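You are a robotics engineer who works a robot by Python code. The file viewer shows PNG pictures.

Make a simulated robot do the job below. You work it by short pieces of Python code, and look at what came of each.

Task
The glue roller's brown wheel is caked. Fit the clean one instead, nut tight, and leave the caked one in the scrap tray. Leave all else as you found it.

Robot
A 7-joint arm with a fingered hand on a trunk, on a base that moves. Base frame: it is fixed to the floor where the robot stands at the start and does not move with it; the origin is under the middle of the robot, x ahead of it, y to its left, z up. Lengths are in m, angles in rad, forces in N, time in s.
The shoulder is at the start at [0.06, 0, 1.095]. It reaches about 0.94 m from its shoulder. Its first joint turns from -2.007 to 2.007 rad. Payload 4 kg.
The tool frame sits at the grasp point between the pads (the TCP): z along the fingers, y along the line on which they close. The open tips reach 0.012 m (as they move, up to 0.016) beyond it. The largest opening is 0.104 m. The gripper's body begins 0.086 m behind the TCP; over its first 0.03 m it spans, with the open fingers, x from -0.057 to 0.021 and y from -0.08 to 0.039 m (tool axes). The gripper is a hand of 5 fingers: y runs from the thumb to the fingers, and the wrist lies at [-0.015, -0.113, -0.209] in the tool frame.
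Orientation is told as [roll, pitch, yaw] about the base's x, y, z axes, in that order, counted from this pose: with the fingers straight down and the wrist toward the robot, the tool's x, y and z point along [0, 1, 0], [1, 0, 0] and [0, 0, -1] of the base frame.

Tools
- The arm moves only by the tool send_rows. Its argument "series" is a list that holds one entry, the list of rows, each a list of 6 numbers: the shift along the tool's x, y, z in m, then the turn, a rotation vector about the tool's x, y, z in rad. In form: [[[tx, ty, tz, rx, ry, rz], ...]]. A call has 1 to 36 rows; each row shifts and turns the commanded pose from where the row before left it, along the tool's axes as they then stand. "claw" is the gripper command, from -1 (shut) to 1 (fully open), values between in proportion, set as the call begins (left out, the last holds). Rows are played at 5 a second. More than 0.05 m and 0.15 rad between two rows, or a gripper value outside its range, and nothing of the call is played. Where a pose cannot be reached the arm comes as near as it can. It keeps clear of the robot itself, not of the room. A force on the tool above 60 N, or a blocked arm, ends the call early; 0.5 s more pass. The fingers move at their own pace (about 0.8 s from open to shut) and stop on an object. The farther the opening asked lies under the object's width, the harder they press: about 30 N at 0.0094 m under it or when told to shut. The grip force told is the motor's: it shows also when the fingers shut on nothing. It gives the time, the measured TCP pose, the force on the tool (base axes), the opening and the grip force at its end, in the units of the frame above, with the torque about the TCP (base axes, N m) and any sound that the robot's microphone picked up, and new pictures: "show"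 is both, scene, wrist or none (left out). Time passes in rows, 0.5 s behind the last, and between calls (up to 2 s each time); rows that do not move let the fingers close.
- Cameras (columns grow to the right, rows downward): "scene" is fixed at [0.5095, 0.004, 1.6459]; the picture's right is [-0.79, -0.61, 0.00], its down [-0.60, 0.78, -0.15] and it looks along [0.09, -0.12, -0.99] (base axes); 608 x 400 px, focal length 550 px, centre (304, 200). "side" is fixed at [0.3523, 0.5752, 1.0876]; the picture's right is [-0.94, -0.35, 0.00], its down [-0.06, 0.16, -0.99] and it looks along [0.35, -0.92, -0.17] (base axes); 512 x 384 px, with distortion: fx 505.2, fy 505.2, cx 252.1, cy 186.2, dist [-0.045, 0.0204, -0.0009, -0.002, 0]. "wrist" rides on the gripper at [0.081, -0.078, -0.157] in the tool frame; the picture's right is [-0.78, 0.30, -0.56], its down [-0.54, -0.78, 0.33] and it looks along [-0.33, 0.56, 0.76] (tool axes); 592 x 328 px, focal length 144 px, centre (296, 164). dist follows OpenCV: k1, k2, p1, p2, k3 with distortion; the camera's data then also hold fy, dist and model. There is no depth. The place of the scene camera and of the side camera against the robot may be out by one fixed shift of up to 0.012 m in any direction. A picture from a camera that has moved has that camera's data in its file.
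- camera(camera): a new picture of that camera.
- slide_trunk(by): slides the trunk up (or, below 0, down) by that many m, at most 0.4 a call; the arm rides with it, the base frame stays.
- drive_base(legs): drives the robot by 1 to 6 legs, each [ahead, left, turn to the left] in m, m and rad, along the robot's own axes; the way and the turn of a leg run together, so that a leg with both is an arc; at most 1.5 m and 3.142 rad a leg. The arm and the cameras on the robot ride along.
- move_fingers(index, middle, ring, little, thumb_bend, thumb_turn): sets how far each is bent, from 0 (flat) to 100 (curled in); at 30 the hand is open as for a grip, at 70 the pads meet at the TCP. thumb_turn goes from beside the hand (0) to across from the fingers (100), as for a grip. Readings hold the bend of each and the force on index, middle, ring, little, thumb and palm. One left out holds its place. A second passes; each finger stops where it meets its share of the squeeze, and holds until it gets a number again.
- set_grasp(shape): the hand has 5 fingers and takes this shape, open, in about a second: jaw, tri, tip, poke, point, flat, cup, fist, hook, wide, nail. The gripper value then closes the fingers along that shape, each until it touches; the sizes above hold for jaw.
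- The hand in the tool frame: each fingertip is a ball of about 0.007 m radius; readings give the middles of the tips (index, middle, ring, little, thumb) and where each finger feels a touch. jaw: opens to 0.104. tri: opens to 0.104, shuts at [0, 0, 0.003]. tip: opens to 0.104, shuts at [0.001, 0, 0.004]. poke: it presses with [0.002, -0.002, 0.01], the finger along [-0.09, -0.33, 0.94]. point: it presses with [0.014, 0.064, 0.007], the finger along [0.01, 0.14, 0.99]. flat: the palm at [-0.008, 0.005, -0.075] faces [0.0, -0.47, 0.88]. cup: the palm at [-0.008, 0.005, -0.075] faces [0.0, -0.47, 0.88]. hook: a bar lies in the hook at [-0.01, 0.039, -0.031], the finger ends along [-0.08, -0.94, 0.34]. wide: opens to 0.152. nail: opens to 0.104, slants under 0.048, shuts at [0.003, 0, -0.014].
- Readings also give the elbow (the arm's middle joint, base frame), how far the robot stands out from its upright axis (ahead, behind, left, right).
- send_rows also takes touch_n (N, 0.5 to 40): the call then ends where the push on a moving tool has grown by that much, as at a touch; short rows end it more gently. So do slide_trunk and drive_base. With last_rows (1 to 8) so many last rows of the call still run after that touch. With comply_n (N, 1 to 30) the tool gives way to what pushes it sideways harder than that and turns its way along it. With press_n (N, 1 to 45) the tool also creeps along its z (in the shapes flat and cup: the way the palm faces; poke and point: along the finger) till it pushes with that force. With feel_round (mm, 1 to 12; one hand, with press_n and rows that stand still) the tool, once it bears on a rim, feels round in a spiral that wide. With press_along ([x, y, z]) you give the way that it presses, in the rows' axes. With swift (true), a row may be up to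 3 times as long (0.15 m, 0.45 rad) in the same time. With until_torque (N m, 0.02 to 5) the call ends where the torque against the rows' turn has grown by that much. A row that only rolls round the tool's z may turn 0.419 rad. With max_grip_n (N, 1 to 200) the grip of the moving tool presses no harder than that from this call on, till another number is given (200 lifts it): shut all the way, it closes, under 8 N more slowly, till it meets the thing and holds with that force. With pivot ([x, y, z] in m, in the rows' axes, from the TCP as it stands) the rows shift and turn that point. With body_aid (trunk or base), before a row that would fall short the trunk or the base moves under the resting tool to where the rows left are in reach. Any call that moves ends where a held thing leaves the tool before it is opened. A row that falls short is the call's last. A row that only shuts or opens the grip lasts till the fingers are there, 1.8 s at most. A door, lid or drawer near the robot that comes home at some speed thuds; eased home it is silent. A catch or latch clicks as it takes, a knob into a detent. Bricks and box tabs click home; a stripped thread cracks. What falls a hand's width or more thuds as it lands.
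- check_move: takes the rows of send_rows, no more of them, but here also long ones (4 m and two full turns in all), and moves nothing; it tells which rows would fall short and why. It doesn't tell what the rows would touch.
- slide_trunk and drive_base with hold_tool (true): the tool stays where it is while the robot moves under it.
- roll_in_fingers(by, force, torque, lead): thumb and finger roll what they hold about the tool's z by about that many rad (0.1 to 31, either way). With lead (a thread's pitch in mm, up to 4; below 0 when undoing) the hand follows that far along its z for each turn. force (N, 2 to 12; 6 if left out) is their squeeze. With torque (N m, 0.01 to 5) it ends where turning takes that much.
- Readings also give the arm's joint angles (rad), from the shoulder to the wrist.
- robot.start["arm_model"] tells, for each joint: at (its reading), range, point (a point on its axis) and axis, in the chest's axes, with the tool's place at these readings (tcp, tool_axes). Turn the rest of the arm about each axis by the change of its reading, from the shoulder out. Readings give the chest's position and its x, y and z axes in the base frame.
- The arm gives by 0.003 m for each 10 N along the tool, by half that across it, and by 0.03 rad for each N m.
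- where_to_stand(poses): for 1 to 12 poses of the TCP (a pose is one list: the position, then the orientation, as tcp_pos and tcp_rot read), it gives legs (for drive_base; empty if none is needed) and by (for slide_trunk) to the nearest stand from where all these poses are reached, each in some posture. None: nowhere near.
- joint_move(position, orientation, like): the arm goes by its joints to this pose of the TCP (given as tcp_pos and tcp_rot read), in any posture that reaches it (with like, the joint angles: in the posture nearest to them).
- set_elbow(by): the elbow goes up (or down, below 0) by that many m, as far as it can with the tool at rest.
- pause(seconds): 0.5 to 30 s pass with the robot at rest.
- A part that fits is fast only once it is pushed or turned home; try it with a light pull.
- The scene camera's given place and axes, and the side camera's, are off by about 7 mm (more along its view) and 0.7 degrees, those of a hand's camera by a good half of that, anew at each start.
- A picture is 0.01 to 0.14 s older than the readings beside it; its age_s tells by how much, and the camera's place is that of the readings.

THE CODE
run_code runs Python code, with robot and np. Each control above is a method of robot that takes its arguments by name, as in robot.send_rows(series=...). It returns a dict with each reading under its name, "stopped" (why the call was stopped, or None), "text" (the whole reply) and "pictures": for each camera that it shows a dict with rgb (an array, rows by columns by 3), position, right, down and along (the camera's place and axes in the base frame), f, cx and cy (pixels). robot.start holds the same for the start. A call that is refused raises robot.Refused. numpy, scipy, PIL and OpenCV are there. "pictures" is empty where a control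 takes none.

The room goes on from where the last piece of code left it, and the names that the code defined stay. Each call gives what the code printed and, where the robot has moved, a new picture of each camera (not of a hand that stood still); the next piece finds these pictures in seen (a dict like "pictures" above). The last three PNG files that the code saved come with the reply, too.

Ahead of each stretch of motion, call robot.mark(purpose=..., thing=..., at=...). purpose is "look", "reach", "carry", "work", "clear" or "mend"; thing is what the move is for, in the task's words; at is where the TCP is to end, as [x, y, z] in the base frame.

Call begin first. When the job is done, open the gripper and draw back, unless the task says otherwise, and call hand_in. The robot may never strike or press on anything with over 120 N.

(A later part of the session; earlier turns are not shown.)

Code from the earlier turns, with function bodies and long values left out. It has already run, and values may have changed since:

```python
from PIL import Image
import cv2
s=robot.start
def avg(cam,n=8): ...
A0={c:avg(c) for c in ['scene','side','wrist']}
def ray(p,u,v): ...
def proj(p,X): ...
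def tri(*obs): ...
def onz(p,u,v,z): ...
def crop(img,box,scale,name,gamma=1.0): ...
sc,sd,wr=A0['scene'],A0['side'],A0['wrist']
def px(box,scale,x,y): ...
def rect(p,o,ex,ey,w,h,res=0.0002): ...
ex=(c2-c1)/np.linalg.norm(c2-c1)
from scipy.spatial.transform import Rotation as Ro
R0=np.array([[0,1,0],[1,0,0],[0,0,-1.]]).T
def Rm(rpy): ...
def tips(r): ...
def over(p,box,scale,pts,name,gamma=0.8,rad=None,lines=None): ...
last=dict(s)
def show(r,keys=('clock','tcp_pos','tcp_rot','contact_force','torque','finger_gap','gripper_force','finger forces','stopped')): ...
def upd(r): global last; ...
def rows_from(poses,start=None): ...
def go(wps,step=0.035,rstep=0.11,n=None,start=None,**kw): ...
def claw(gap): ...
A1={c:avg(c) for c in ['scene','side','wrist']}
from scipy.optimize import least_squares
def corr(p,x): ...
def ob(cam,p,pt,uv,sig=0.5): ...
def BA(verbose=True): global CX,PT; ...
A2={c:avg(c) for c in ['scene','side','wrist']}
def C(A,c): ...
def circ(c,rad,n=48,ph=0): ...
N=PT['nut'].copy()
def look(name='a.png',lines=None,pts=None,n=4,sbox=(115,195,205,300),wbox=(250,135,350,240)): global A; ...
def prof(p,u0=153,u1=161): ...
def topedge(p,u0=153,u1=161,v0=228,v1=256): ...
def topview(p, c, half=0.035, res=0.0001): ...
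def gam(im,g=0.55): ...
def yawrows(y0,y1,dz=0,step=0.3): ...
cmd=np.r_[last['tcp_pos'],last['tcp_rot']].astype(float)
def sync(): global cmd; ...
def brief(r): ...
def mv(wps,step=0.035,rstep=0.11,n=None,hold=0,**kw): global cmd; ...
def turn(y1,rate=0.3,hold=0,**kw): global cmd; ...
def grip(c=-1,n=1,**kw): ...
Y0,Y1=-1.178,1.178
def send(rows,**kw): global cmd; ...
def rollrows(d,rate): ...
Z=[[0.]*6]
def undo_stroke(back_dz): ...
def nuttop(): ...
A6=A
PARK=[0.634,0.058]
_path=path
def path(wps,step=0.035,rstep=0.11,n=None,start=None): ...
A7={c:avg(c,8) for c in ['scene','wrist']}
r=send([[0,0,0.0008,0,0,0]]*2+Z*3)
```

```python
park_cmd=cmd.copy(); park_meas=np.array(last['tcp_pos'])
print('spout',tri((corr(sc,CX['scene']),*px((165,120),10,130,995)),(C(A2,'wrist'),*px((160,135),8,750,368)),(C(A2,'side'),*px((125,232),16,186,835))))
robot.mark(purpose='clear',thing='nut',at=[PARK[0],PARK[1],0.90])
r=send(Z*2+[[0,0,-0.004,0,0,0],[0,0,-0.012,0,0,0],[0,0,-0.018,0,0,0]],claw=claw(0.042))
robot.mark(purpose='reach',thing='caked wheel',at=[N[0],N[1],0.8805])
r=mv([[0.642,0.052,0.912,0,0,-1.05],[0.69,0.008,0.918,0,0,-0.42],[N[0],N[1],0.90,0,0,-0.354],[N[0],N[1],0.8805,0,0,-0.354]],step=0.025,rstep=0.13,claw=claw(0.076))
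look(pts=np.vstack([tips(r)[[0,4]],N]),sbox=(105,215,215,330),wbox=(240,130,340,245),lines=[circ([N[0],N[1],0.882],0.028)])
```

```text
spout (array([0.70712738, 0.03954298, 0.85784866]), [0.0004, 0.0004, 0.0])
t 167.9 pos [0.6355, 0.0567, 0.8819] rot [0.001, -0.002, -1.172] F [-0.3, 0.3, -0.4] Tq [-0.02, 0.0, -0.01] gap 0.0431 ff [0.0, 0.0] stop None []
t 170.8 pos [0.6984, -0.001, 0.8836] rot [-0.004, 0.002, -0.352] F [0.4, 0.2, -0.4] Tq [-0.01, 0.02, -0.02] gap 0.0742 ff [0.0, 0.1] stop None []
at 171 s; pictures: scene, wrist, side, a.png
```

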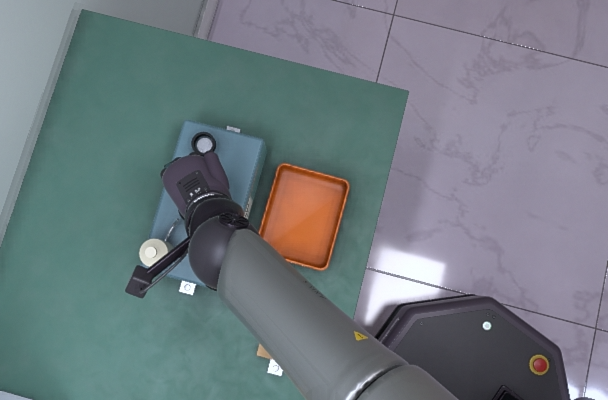

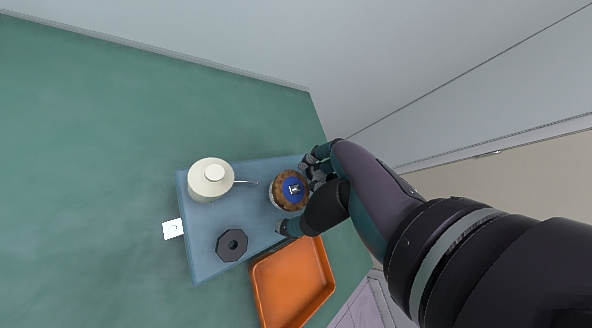

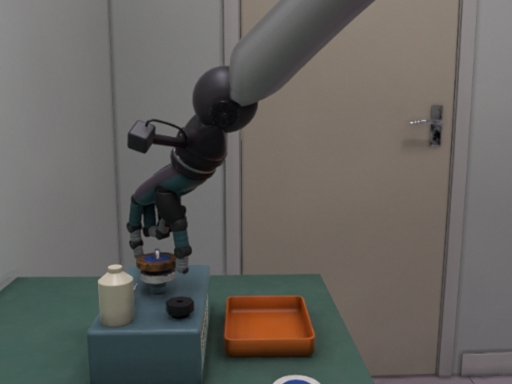

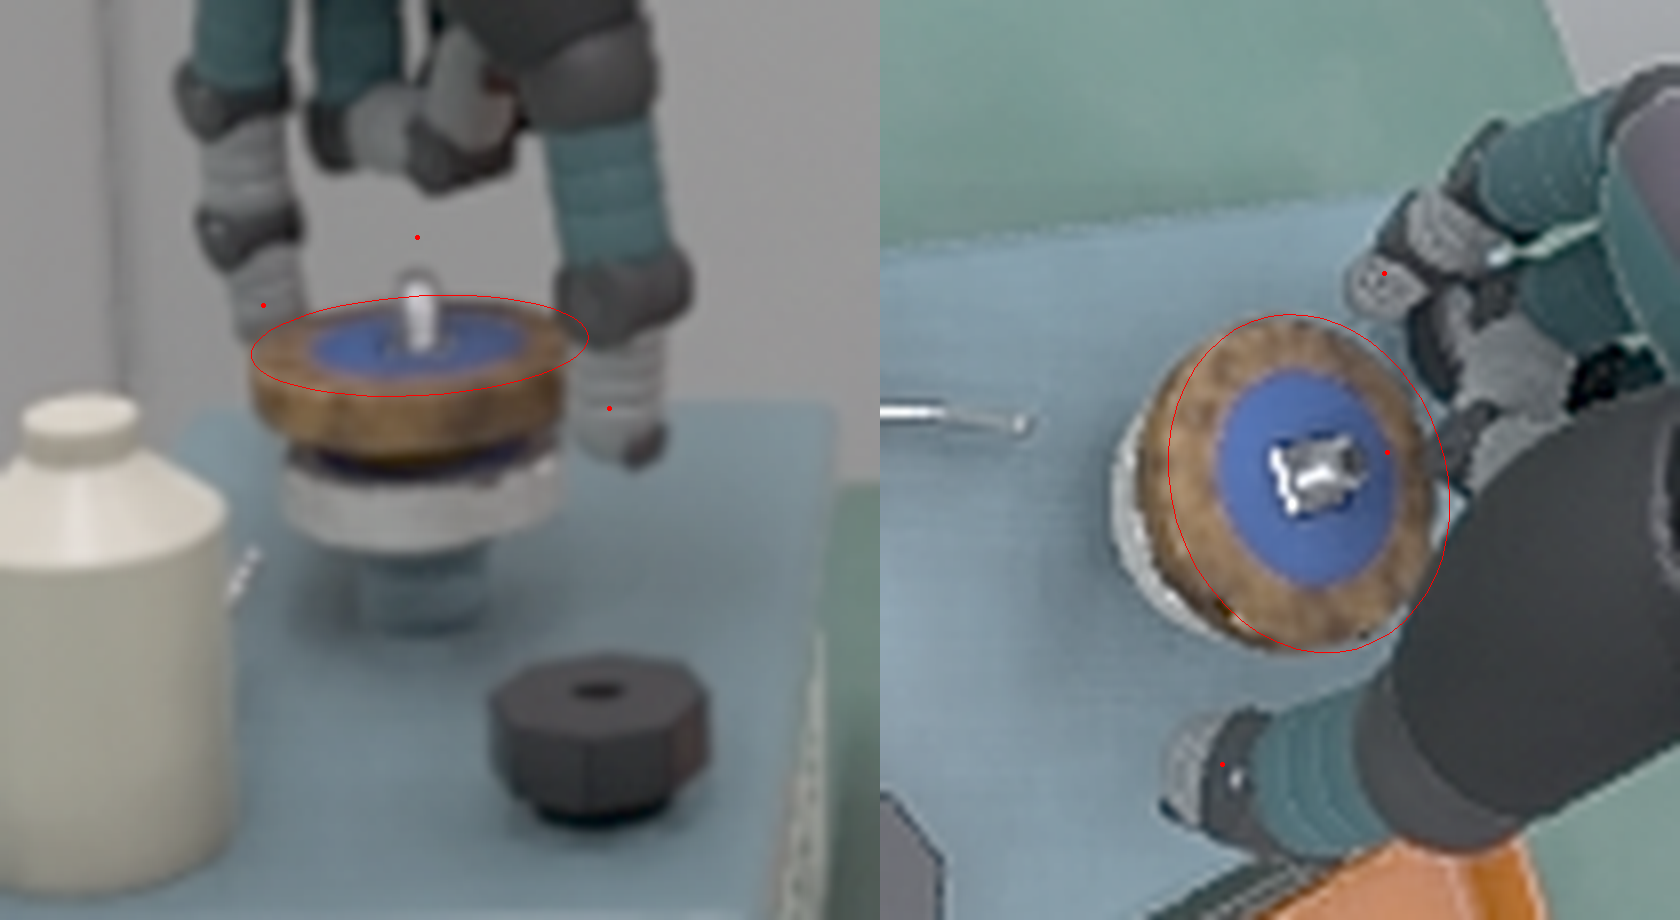

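```python
A8=A; r8=last
q=robot.camera(camera='wrist'); print(q['text'][:300]); print(q['pictures']['wrist']['position'], r8['pictures'].keys() if r8['pictures'] else None)
def tool_of(p):
    # tool pose from the camera's given pose
    Cw=np.stack([p['right'],p['down'],p['along']],1)
    R=Cw@CT.T; U,_,Vt=np.linalg.svd(R); R=U@Vt
    return np.array(p['position'])-R@PTc, Ro.from_matrix(R@R0.T).as_euler('xyz')
w0=s['pictures']['wrist']; Rs=Rm(s['tcp_rot'])
CT=Rs.T@np.stack([w0['right'],w0['down'],w0['along']],1); PTc=Rs.T@(w0['position']-np.array(s['tcp_pos']))
print(tool_of(q['pictures']['wrist']), cmd)
def blue_pts(p,c,rad=0.0175,n=72):
    # subpixel edge of the blue hub along rays from the projected centre
    im=p['f_rgb']; b=(im[...,2]-im[...,0])/(im.sum(2)+30)
    b=b.astype(np.float32); out=[]
    for a in np.linspace(0,2*np.pi,n,endpoint=False):
        rr=np.linspace(rad-0.005,rad+0.005,41); X=np.array(c)+rr[:,None]*np.array([np.cos(a),np.sin(a),0]); uv=proj(p,X).astype(np.float32)
        v=cv2.remap(b,uv[None,:,0],uv[None,:,1],cv2.INTER_LINEAR)[0]
        hi,lo=np.median(v[:8]),np.median(v[-8:])
        if hi<0.15 or lo>0.06 or hi-lo<0.15: continue
        th=(hi+lo)/2; k=np.where((v[:-1]>=th)&(v[1:]<th))[0]
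        if len(k)!=1: continue
        k=k[0]; f=(v[k]-th)/(v[k]-v[k+1]); out.append(uv[k]+(uv[k+1]-uv[k])*f)
    return np.array(out)
def fit_circle(views,c0,rad=0.0175,fixz=None,fixr=None):
    E=[(p,blue_pts(p,c0,rad)) for p in views]
    def res(x):
        z=x[2] if fixz is None else fixz; rr=x[3] if fixr is None else fixr
        o=[]
        for p,e in E:
            for u,v in e: X=onz(p,u,v,z); o.append(np.hypot(X[0]-x[0],X[1]-x[1])-rr)
        return np.r_[np.array(o)*1000,(x[2]-c0[2])*1,(x[3]-rad)*1]
    so=least_squares(res,[*c0,rad],loss='soft_l1',f_scale=0.3,x_scale=0.001)
    return so.x.round(5),[len(e) for p,e in E],np.std(so.fun).round(2)
c0=[N[0],N[1],0.882]
V={'sc':C(A7,'scene'),'w6':C(A6,'wrist'),'w7':C(A7,'wrist'),'w8':C(A8,'wrist')}
for k,p in V.items(): print(k,fit_circle([p],c0,fixz=0.882))
print(fit_circle(list(V.values()),c0))
print(fit_circle([V[k] for k in ('w6','w7','w8')],c0))
```

```text
taken
[0.6542 0.1015 1.0384] None
(array([ 0.69881829, -0.0016491 ,  0.88131149]), array([-0.0049722 ,  0.00315947, -0.3553559 ])) [ 0.69947191 -0.00101008  0.8805      0.          0.         -0.354     ]
sc (array([ 0.69973, -0.00114,  0.882  ,  0.0182 ]), [72], np.float64(0.14))
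w6 (array([ 0.6996 , -0.00162,  0.882  ,  0.01772]), [55], np.float64(0.8))
w7 (array([ 6.9878e-01, -2.1000e-04,  8.8200e-01,  1.7940e-02]), [65], np.float64(0.18))
w8 (array([6.9942e-01, 5.7000e-04, 8.8200e-01, 1.7820e-02]), [72], np.float64(0.13))
(array([ 0.69971, -0.00104,  0.88092,  0.01802]), [72, 55, 65, 72], np.float64(0.66))
(array([ 6.9938e-01, -7.8000e-04,  8.8123e-01,  1.7830e-02]), [55, 65, 72], np.float64(0.7))
at 171 s; pictures: none, as the robot has not moved
```

```python
SP=np.array([0.6996,-0.001])
r=send([[0,0,0.0015,0,0,0]]+Z*2,claw=-1,max_grip_n=8)
r=grip(n=1,max_grip_n=8)
print(r['fingertips'],r.get('touch'))
look(pts=np.vstack([tips(r)[[0,4]],N]),sbox=(105,215,215,330),wbox=(240,130,340,245),n=8); A9=A; r9=r
print(fit_circle([C(A9,'wrist')],[*SP,0.881],fixz=0.881),tool_of(A9['wrist']))
```

```text
t 172.0 pos [0.698, -0.0031, 0.8807] rot [-0.004, 0.0, -0.353] F [0.1, -0.12, 0.18] Tq [-0.04, 0.01, -0.01] gap 0.0539 ff [0.9, 1.1] stop None []
t 172.9 pos [0.6982, -0.0033, 0.8808] rot [-0.003, 0.0, -0.353] F [0.78, 0.06, 0.23] Tq [0.01, 0.01, -0.01] gap 0.0503 ff [7.8, 6.9] stop None []
[[-0.0003, 0.033, 0.004], [-0.0094, -0.0022, -0.0552], [-0.0236, -0.0076, -0.0626], [-0.0364, -0.0081, -0.0673], [-0.0002, -0.0323, 0.0038]] [[0.0005, 0.0284, 0.0045], None, None, None, [0.0011, -0.0275, 0.0024]]
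(array([ 6.9888e-01, -2.5000e-04,  8.8100e-01,  1.8010e-02]), [72], np.float64(0.13)) (array([ 0.69808956, -0.00143721,  0.87958396]), array([-0.0060598 ,  0.00207877, -0.35466587]))
at 173 s; pictures: scene, wrist, side, a.png
```

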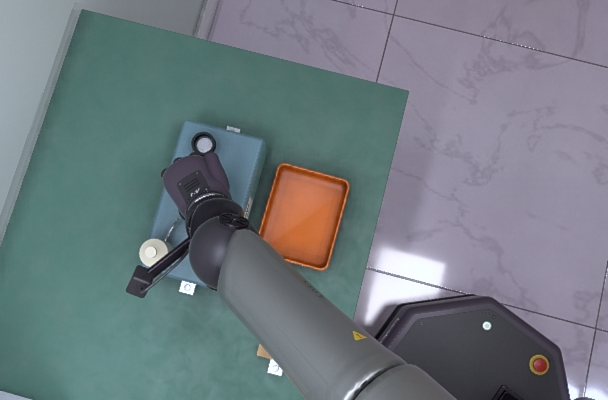

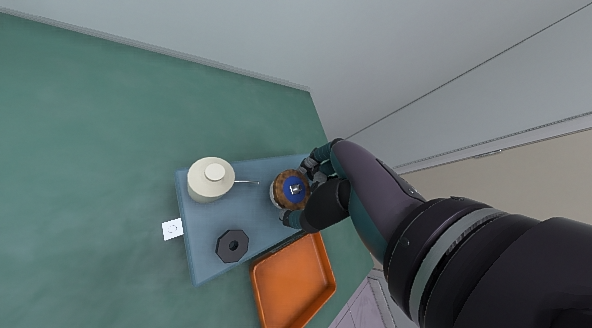

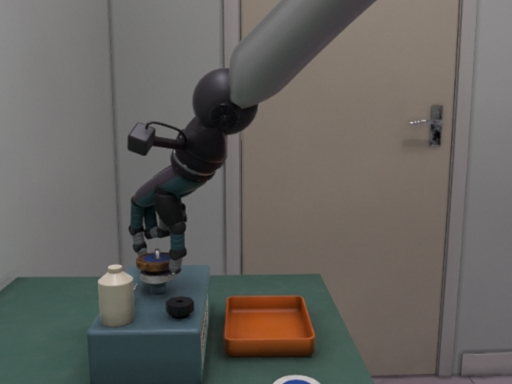

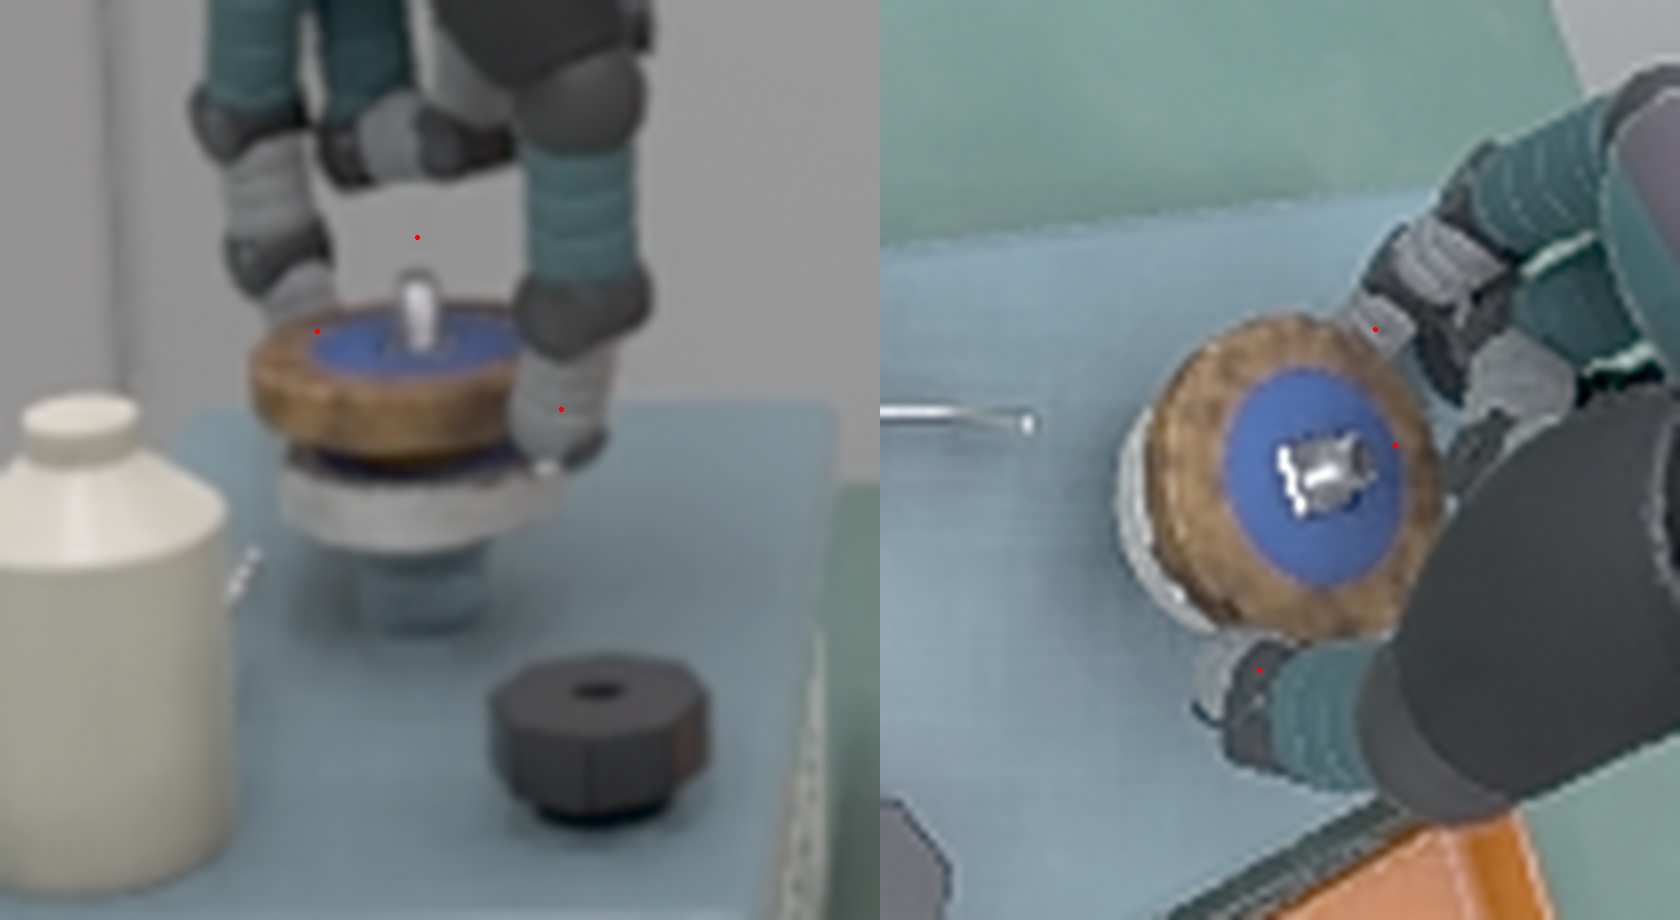

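```python
grip_cmd=cmd.copy(); print(grip_cmd)
TR=np.array([0.570,-0.082])
robot.mark(purpose='carry',thing='caked wheel',at=[TR[0],TR[1],0.775])
r=send([[0,0,-d,0,0,0] for d in (0.001,0.002,0.003,0.003,0.004,0.005,0.005,0.005,0.005,0.004)],touch_n=7)
look(pts=np.vstack([tips(r)[[0,4]],N]),sbox=(105,195,215,310),wbox=(240,130,340,245),n=8); A10=A; r10=r
```

```text
[ 0.69947191 -0.00101008  0.879       0.          0.         -0.354     ]
t 175.4 pos [0.6976, -0.0021, 0.918] rot [-0.004, 0.0, -0.353] F [-0.1, 0.3, -0.1] Tq [0.01, 0.0, -0.02] gap 0.0499 ff [7.3, 7.3] stop None []
at 175 s; pictures: scene, wrist, side, a.png
```

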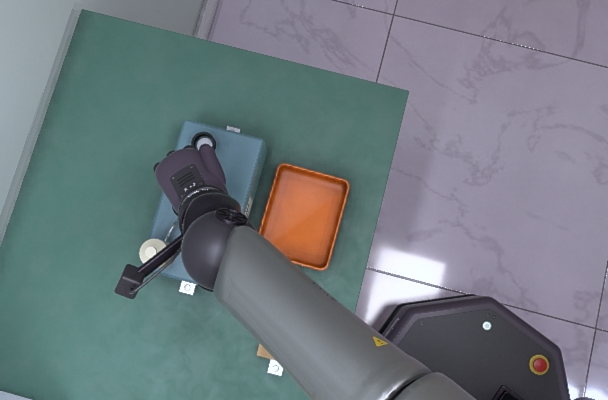

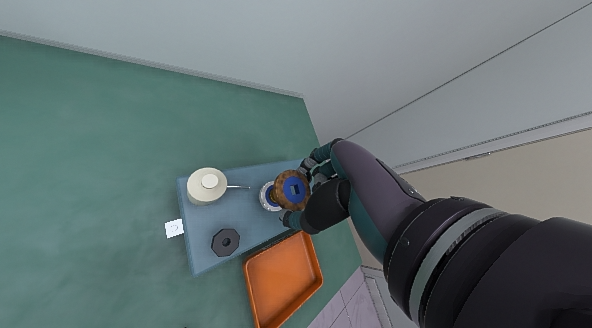

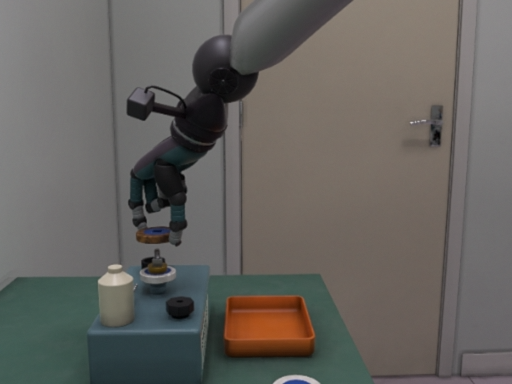

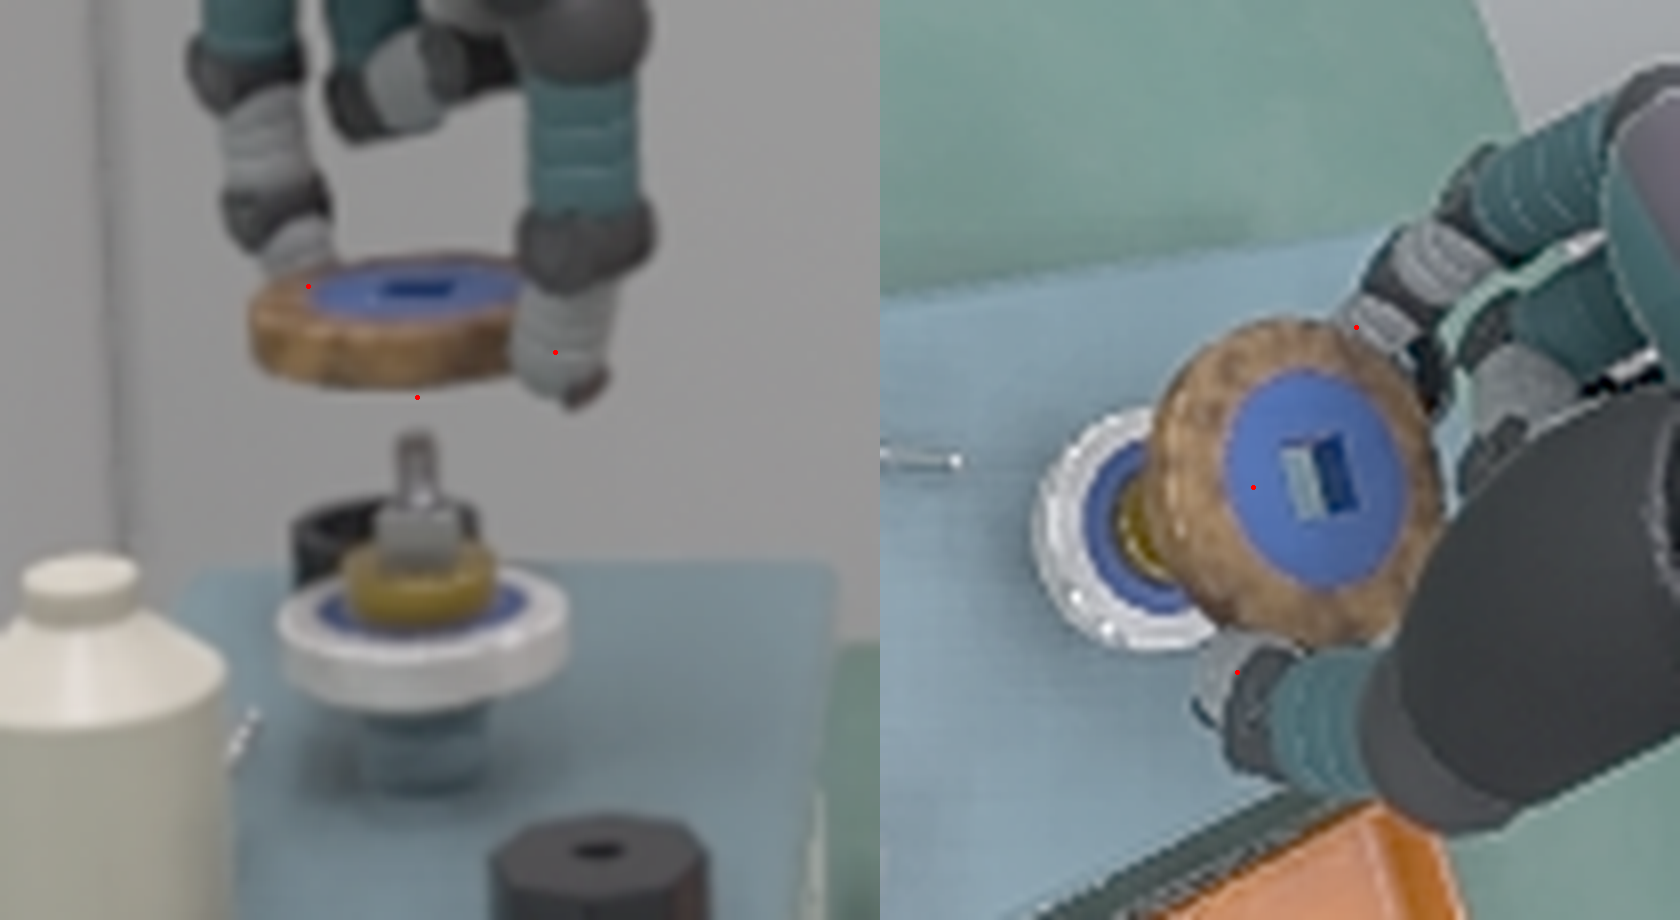

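```python
for a,b,c in [((642,253),(790,380),(1008,585)),((918,322),(1165,380),(990,785)),((825,682),(1224,595),(660,745)),((540,605),(772,595),(715,508))]:
    print('tray',tri((C(A0,'scene'),*px((120,100),4,*a)),(C(A0,'side'),*px((70,220),5,*b)),(C(A0,'wrist'),*px((90,50),6,*c)))[0].round(4))
r=mv([[0.62,-0.052,0.905,0,0,-0.354],[TR[0]+0.003,TR[1]+0.002,0.845,0,0,-0.354],[TR[0],TR[1],0.785,0,0,-0.354]],step=0.032)
A11={c:avg(c,8) for c in ['scene','side','wrist']}; r11=r
c1n=np.array([0.5966,0.0827,0.834])
Image.fromarray(rect(C(A11,'wrist'),c1n-0.01*ex+np.array([0,0,0.01]),ex,np.array([0,0,-1.]),0.25,0.09)).save('a.png')
over(C(A11,'side'),(200,260,340,370),8,tips(r)[[0,4]],'b.png')
```

```text
tray [ 0.6513 -0.1268  0.7884]
tray [ 0.5434 -0.1726  0.7859]
tray [ 0.4877 -0.0363  0.7839]
tray [0.5967 0.0093 0.7871]
t 178.2 pos [0.5694, -0.0821, 0.7874] rot [-0.003, 0.0, -0.353] F [1.0, -0.3, 0.7] Tq [0.01, 0.02, 0.03] gap 0.0499 ff [7.4, 7.3] stop None []
at 178 s; pictures: scene, wrist, side, a.png, b.png
```

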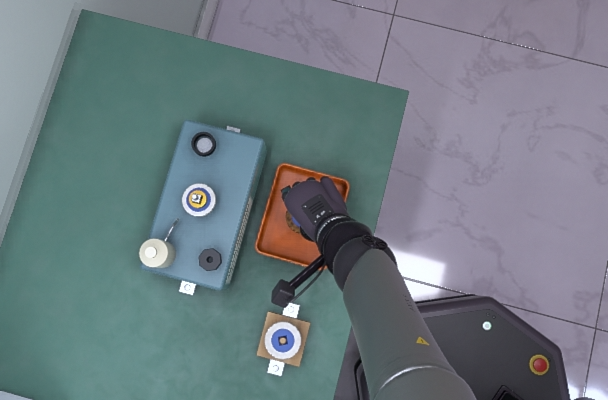

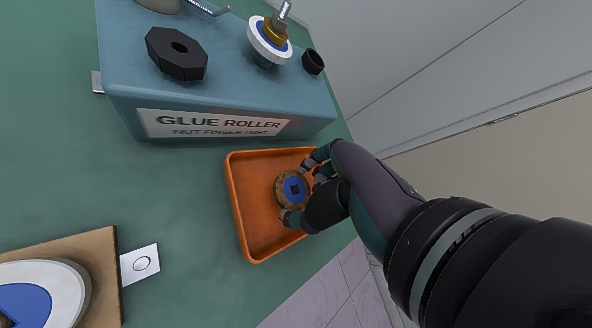

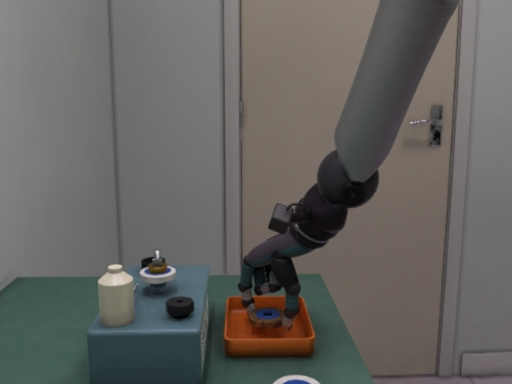

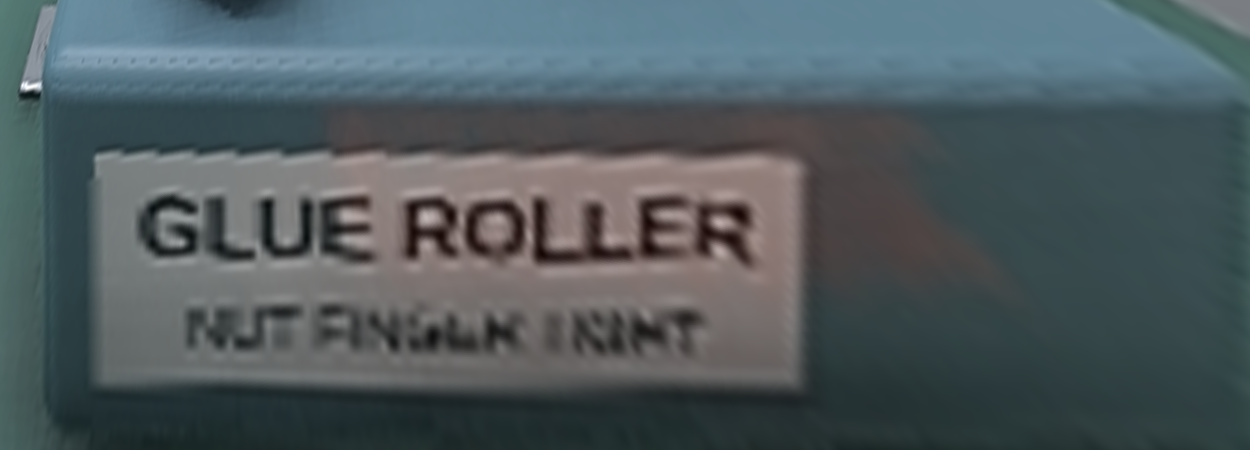

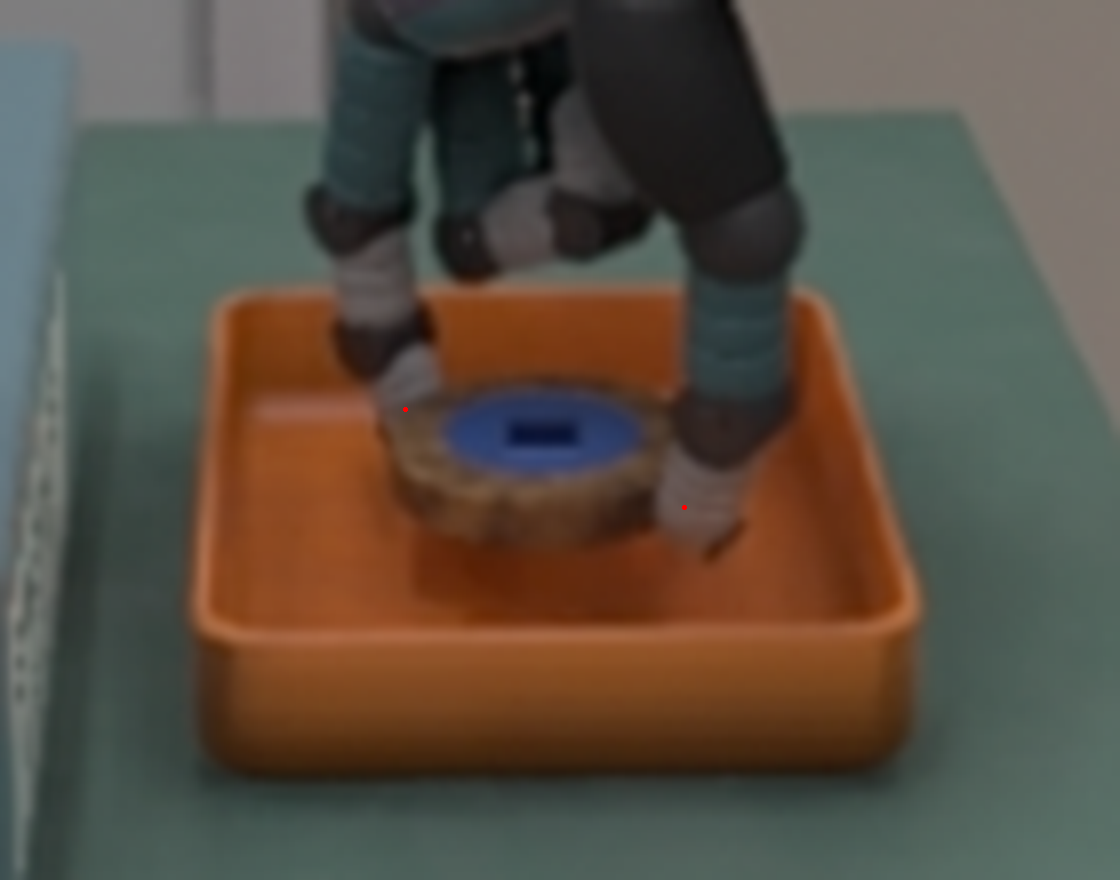

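```python
r=send([[0,0,0.0025,0,0,0]]*8,touch_n=2.5)
A12={c:avg(c,10) for c in ['scene','side','wrist']}; r12=r
a=topview(C(A12,'scene'),[*SP,0.881],0.02,0.00006); b=topview(C(A12,'scene'),[0.4785,0.091,0.788],0.02,0.00006)
Image.fromarray(np.hstack([a,b])).save('a.png')
over(C(A12,'wrist'),(235,0,315,70),14,[[*SP,0.881],[*SP,0.894]],'b.png',gamma=0.9)
over(C(A12,'side'),(135,243,180,290),20,[[*SP,0.881],[*SP,0.894],[*SP,0.871]],'c.png',gamma=0.7)
```

```text
t 180.1 pos [0.5694, -0.0826, 0.777] rot [-0.004, 0.0, -0.353] F [0.7, 0.0, -0.6] Tq [0.0, -0.02, 0.03] gap 0.0498 ff [7.6, 7.4] stop stopped in row 7: the force on the tool changed by as much as was asked; the commanded pose now lies on the row's line, as far along as the tool got []
at 180 s; pictures: scene, wrist, side, a.png, b.png, c.png
```

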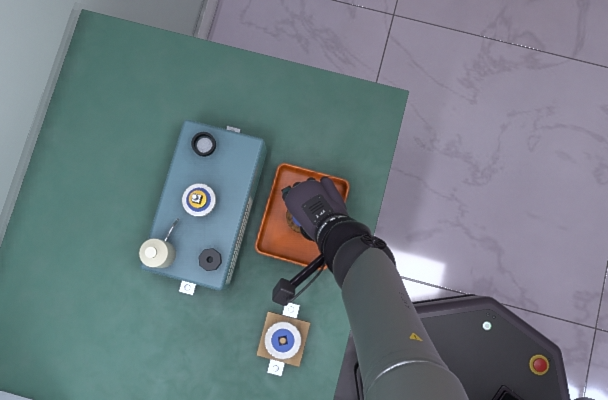

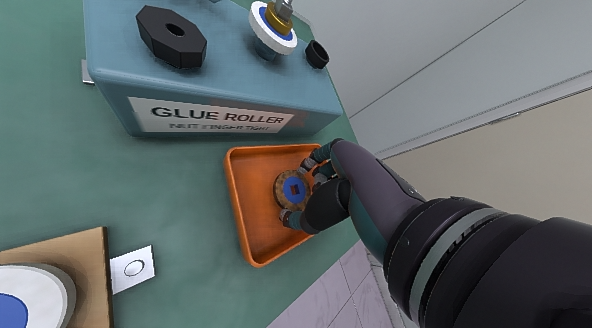

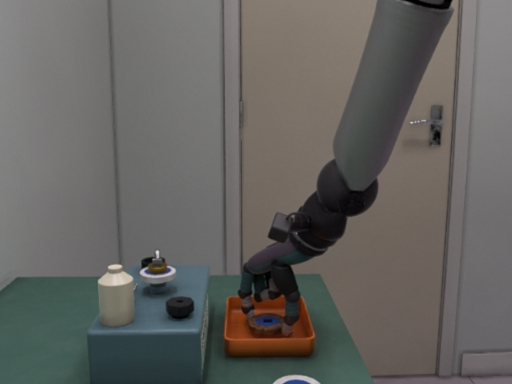

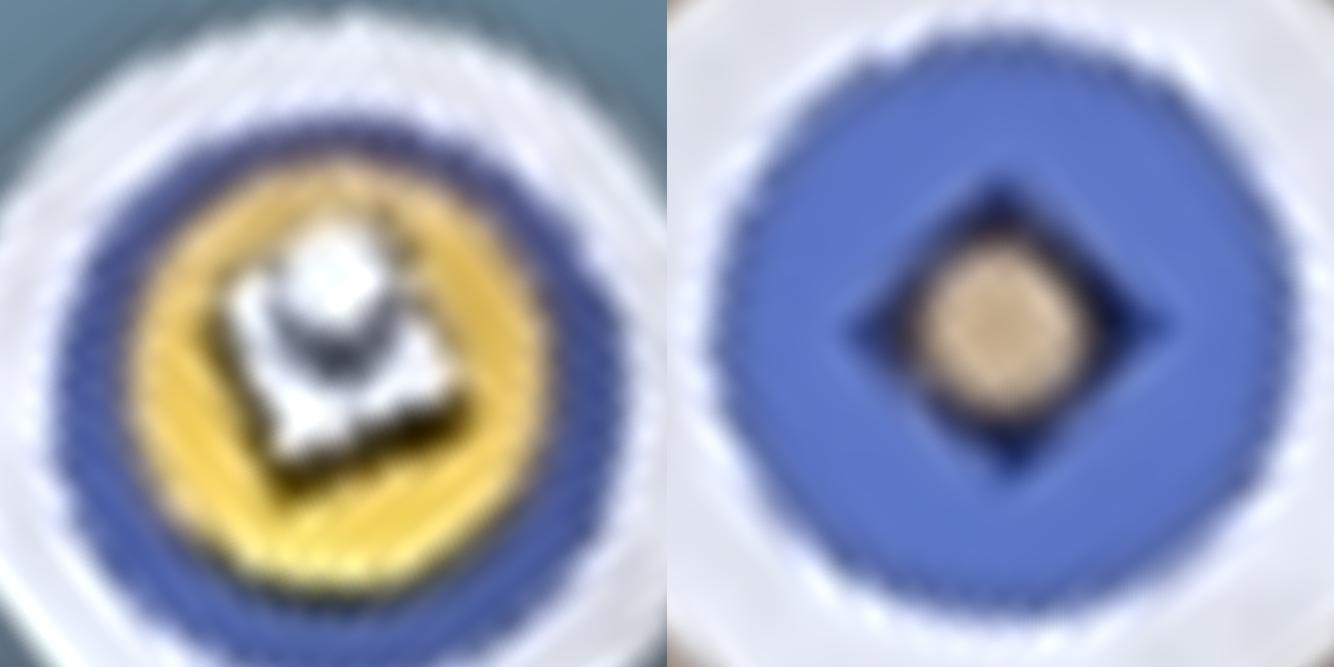

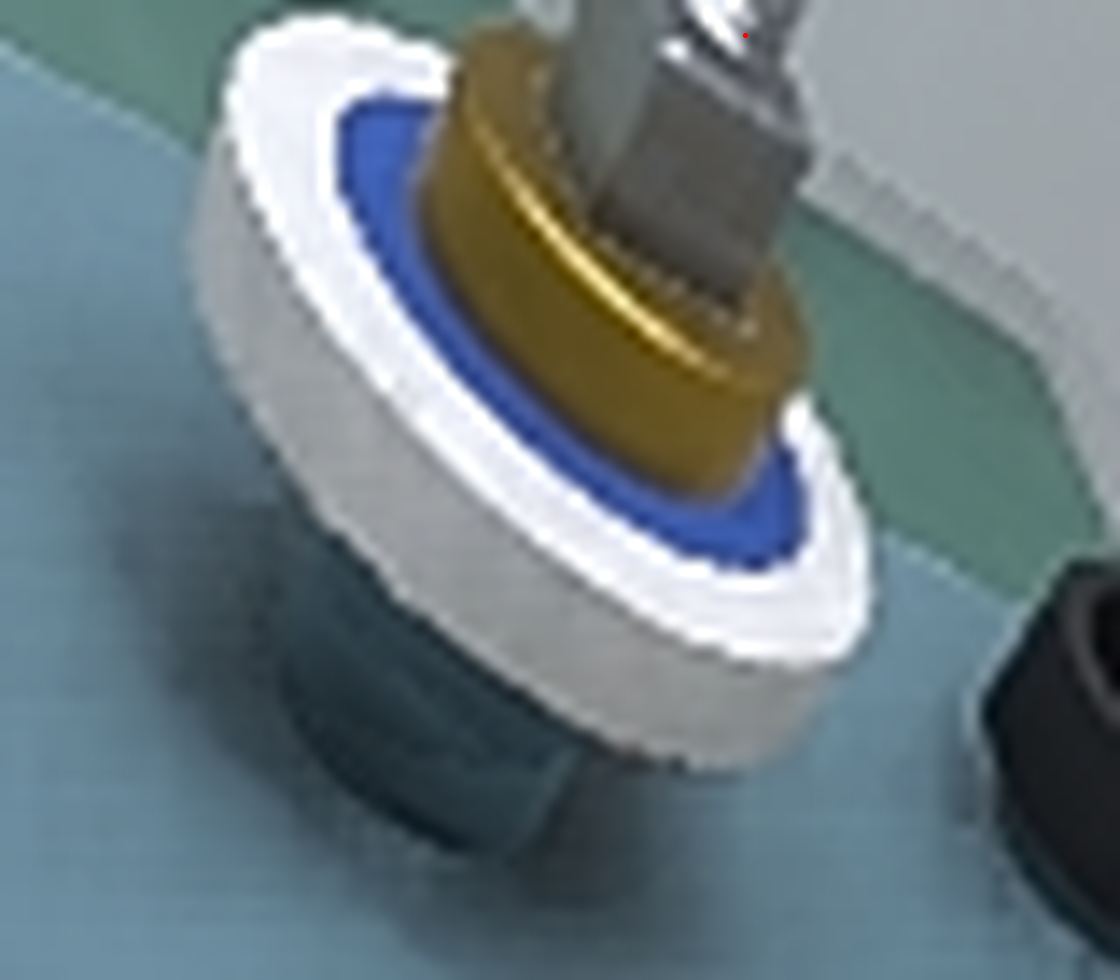

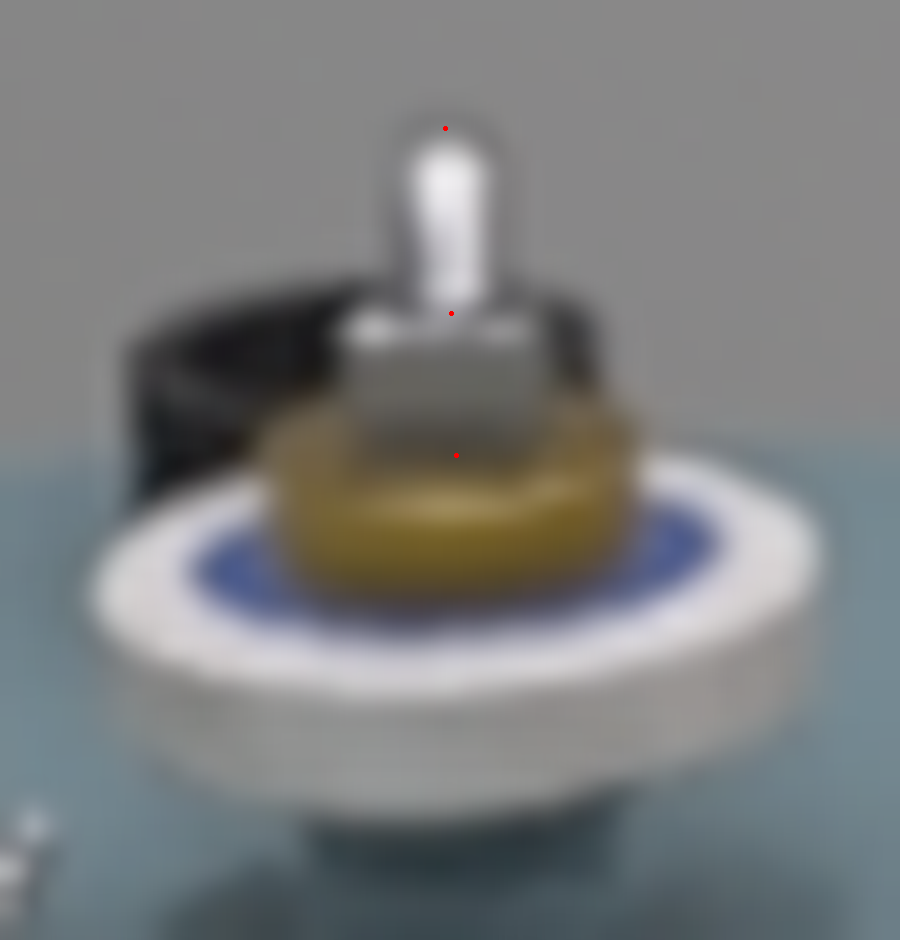

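```python
c0=[0.4785,0.091,0.788]
Vc={'sc':C(A12,'scene'),'w0':C(A0,'wrist'),'w1':C(A1,'wrist'),'w6':C(A6,'wrist'),'w7':C(A7,'wrist')}
for k,p in Vc.items(): print(k,fit_circle([p],c0,fixz=0.788))
fc=fit_circle(list(Vc.values()),c0); print(fc)
def fit_square(p,c,half=0.0066,a0=46,dark=True,th_ch=None):
    # contrast across the four sides, versus angle
    im=p['f_rgb']; b=((im[...,2]-im[...,0])).astype(np.float32)
    best=[]
    def score(x):
        a=x[0]; s_=0
        t=np.linspace(-0.8,0.8,17)*x[3]
        tot=[]
        for k in range(4):
            n=np.array([np.cos(a+k*np.pi/2),np.sin(a+k*np.pi/2),0]); m=np.array([-n[1],n[0],0])
            for sg in (1,-1):
                X=np.array(c)+[x[1],x[2],0]+n*(x[3]+sg*0.0007)+t[:,None]*m; uv=proj(p,X)
                tot.append(sg*map_coordinates(b,[uv[:,1],uv[:,0]],order=3).mean())
        return -sum(tot)
    so=minimize(lambda y:score(y*np.array([0.05,.001,.001,.001])),[np.radians(a0)/0.05,0,0,half/0.001],method='Nelder-Mead',options=dict(initial_simplex=np.array([np.radians(a0)/0.05,0,0,half/0.001])+np.vstack([np.zeros(4),0.5*np.eye(4)])))
    x=so.x*np.array([0.05,.001,.001,.001]); return round(np.degrees(x[0]),2),x[1:].round(5)
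from scipy.ndimage import map_coordinates
from scipy.optimize import minimize
CW=fc[0][:3]
for k in ('sc','w1','w6'): print(k,fit_square(Vc[k],CW))
print('old wheel on spindle',fit_square(C(A7,'scene'),[*SP,0.881],a0=22),fit_square(C(A9,'wrist'),[*SP,0.881],a0=22))
def sq(c,half,a): return circ(c,half*np.sqrt(2),4,np.radians(a+45))
over(C(A11,'wrist'),(255,0,305,50),20,[[*SP,0.894]],'a.png',gamma=0.8,lines=[sq([*SP,0.881],0.006,22.5),sq([*SP,0.872],0.006,22.5)])
```

```text
sc (array([0.47887, 0.09071, 0.788  , 0.01722]), [72], np.float64(0.08))
w0 (array([0.4784 , 0.09065, 0.788  , 0.01734]), [72], np.float64(0.24))
w1 (array([0.47847, 0.09066, 0.788  , 0.01759]), [72], np.float64(0.14))
w6 (array([0.47963, 0.09156, 0.788  , 0.01745]), [72], np.float64(0.17))
w7 (array([0.47618, 0.0927 , 0.788  , 0.01747]), [72], np.float64(0.18))
(array([0.47859, 0.09086, 0.7882 , 0.01735]), [72, 72, 72, 72, 72], np.float64(1.04))
sc (np.float64(46.57), array([ 0.00023, -0.     ,  0.0054 ]))
w1 (np.float64(48.09), array([-3.00e-05, -4.90e-04,  5.52e-03]))
w6 (np.float64(46.31), array([0.00128, 0.00057, 0.00554]))
old wheel on spindle (np.float64(20.89), array([ 0.00047, -0.00022,  0.00582])) (np.float64(22.44), array([-0.00106,  0.0017 ,  0.00601]))
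at 180 s; pictures: a.png
```

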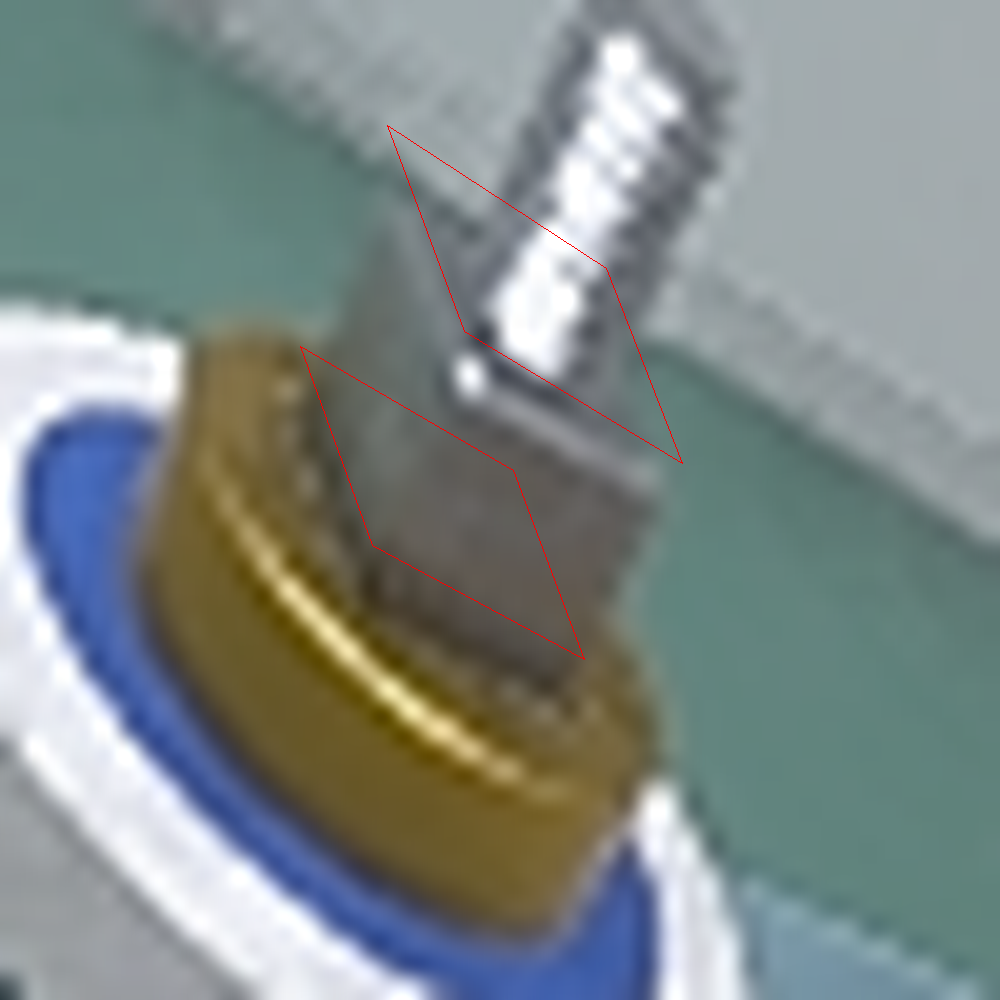

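```python
robot.mark(purpose='clear',thing='caked wheel',at=[TR[0],TR[1],0.81])
r=send(Z*2+[[0,0,-0.004,0,0,0],[0,0,-0.011,0,0,0],[0,0,-0.017,0,0,0]],claw=claw(0.066))
YP=0.07
robot.mark(purpose='reach',thing='clean wheel',at=[CW[0],CW[1],0.787])
r=mv([[0.555,-0.055,0.832,0,0,-0.29],[0.49,0.072,0.83,0,0,0.03],[CW[0],CW[1],0.806,0,0,YP]],step=0.032,claw=claw(0.076),hold=1)
A13={c:avg(c,8) for c in ['scene','side','wrist']}; r13=r
p=C(A13,'wrist'); print(tool_of(A13['wrist']),r['joint angles'])
f=fit_circle([p],CW,fixz=CW[2]); print(f, fit_circle([p,Vc['sc'],Vc['w1']],CW)); print(fit_square(p,f[0][:3]))
over(p,(230,130,340,250),8,np.vstack([tips(r)[[0,4]],CW]),'a.png',gamma=1.0,lines=[circ(CW,0.028)])
```

```text
t 182.3 pos [0.5672, -0.0819, 0.8084] rot [-0.004, 0.0, -0.353] F [-0.1, -0.9, 0.5] Tq [0.0, -0.01, 0.02] gap 0.0675 ff [0.1, 0.0] stop None []
t 184.9 pos [0.4776, 0.0913, 0.8038] rot [0.003, 0.001, 0.07] F [-0.1, -0.5, 0.2] Tq [0.01, 0.0, -0.02] gap 0.0769 ff [0.1, 0.0] stop None []
(array([0.47843556, 0.09062653, 0.80500481]), array([0.00155465, 0.00162006, 0.06679252])) [-0.625, 0.78, -0.452, 2.19, -0.297, -0.426, 0.637]
(array([0.47807, 0.09095, 0.7882 , 0.01743]), [72], np.float64(0.13)) (array([0.47856, 0.09072, 0.78747, 0.01746]), [72, 72, 72], np.float64(0.25))
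(np.float64(46.33), array([-0.00032,  0.00056,  0.00555]))
at 185 s; pictures: scene, wrist, side, a.png
```

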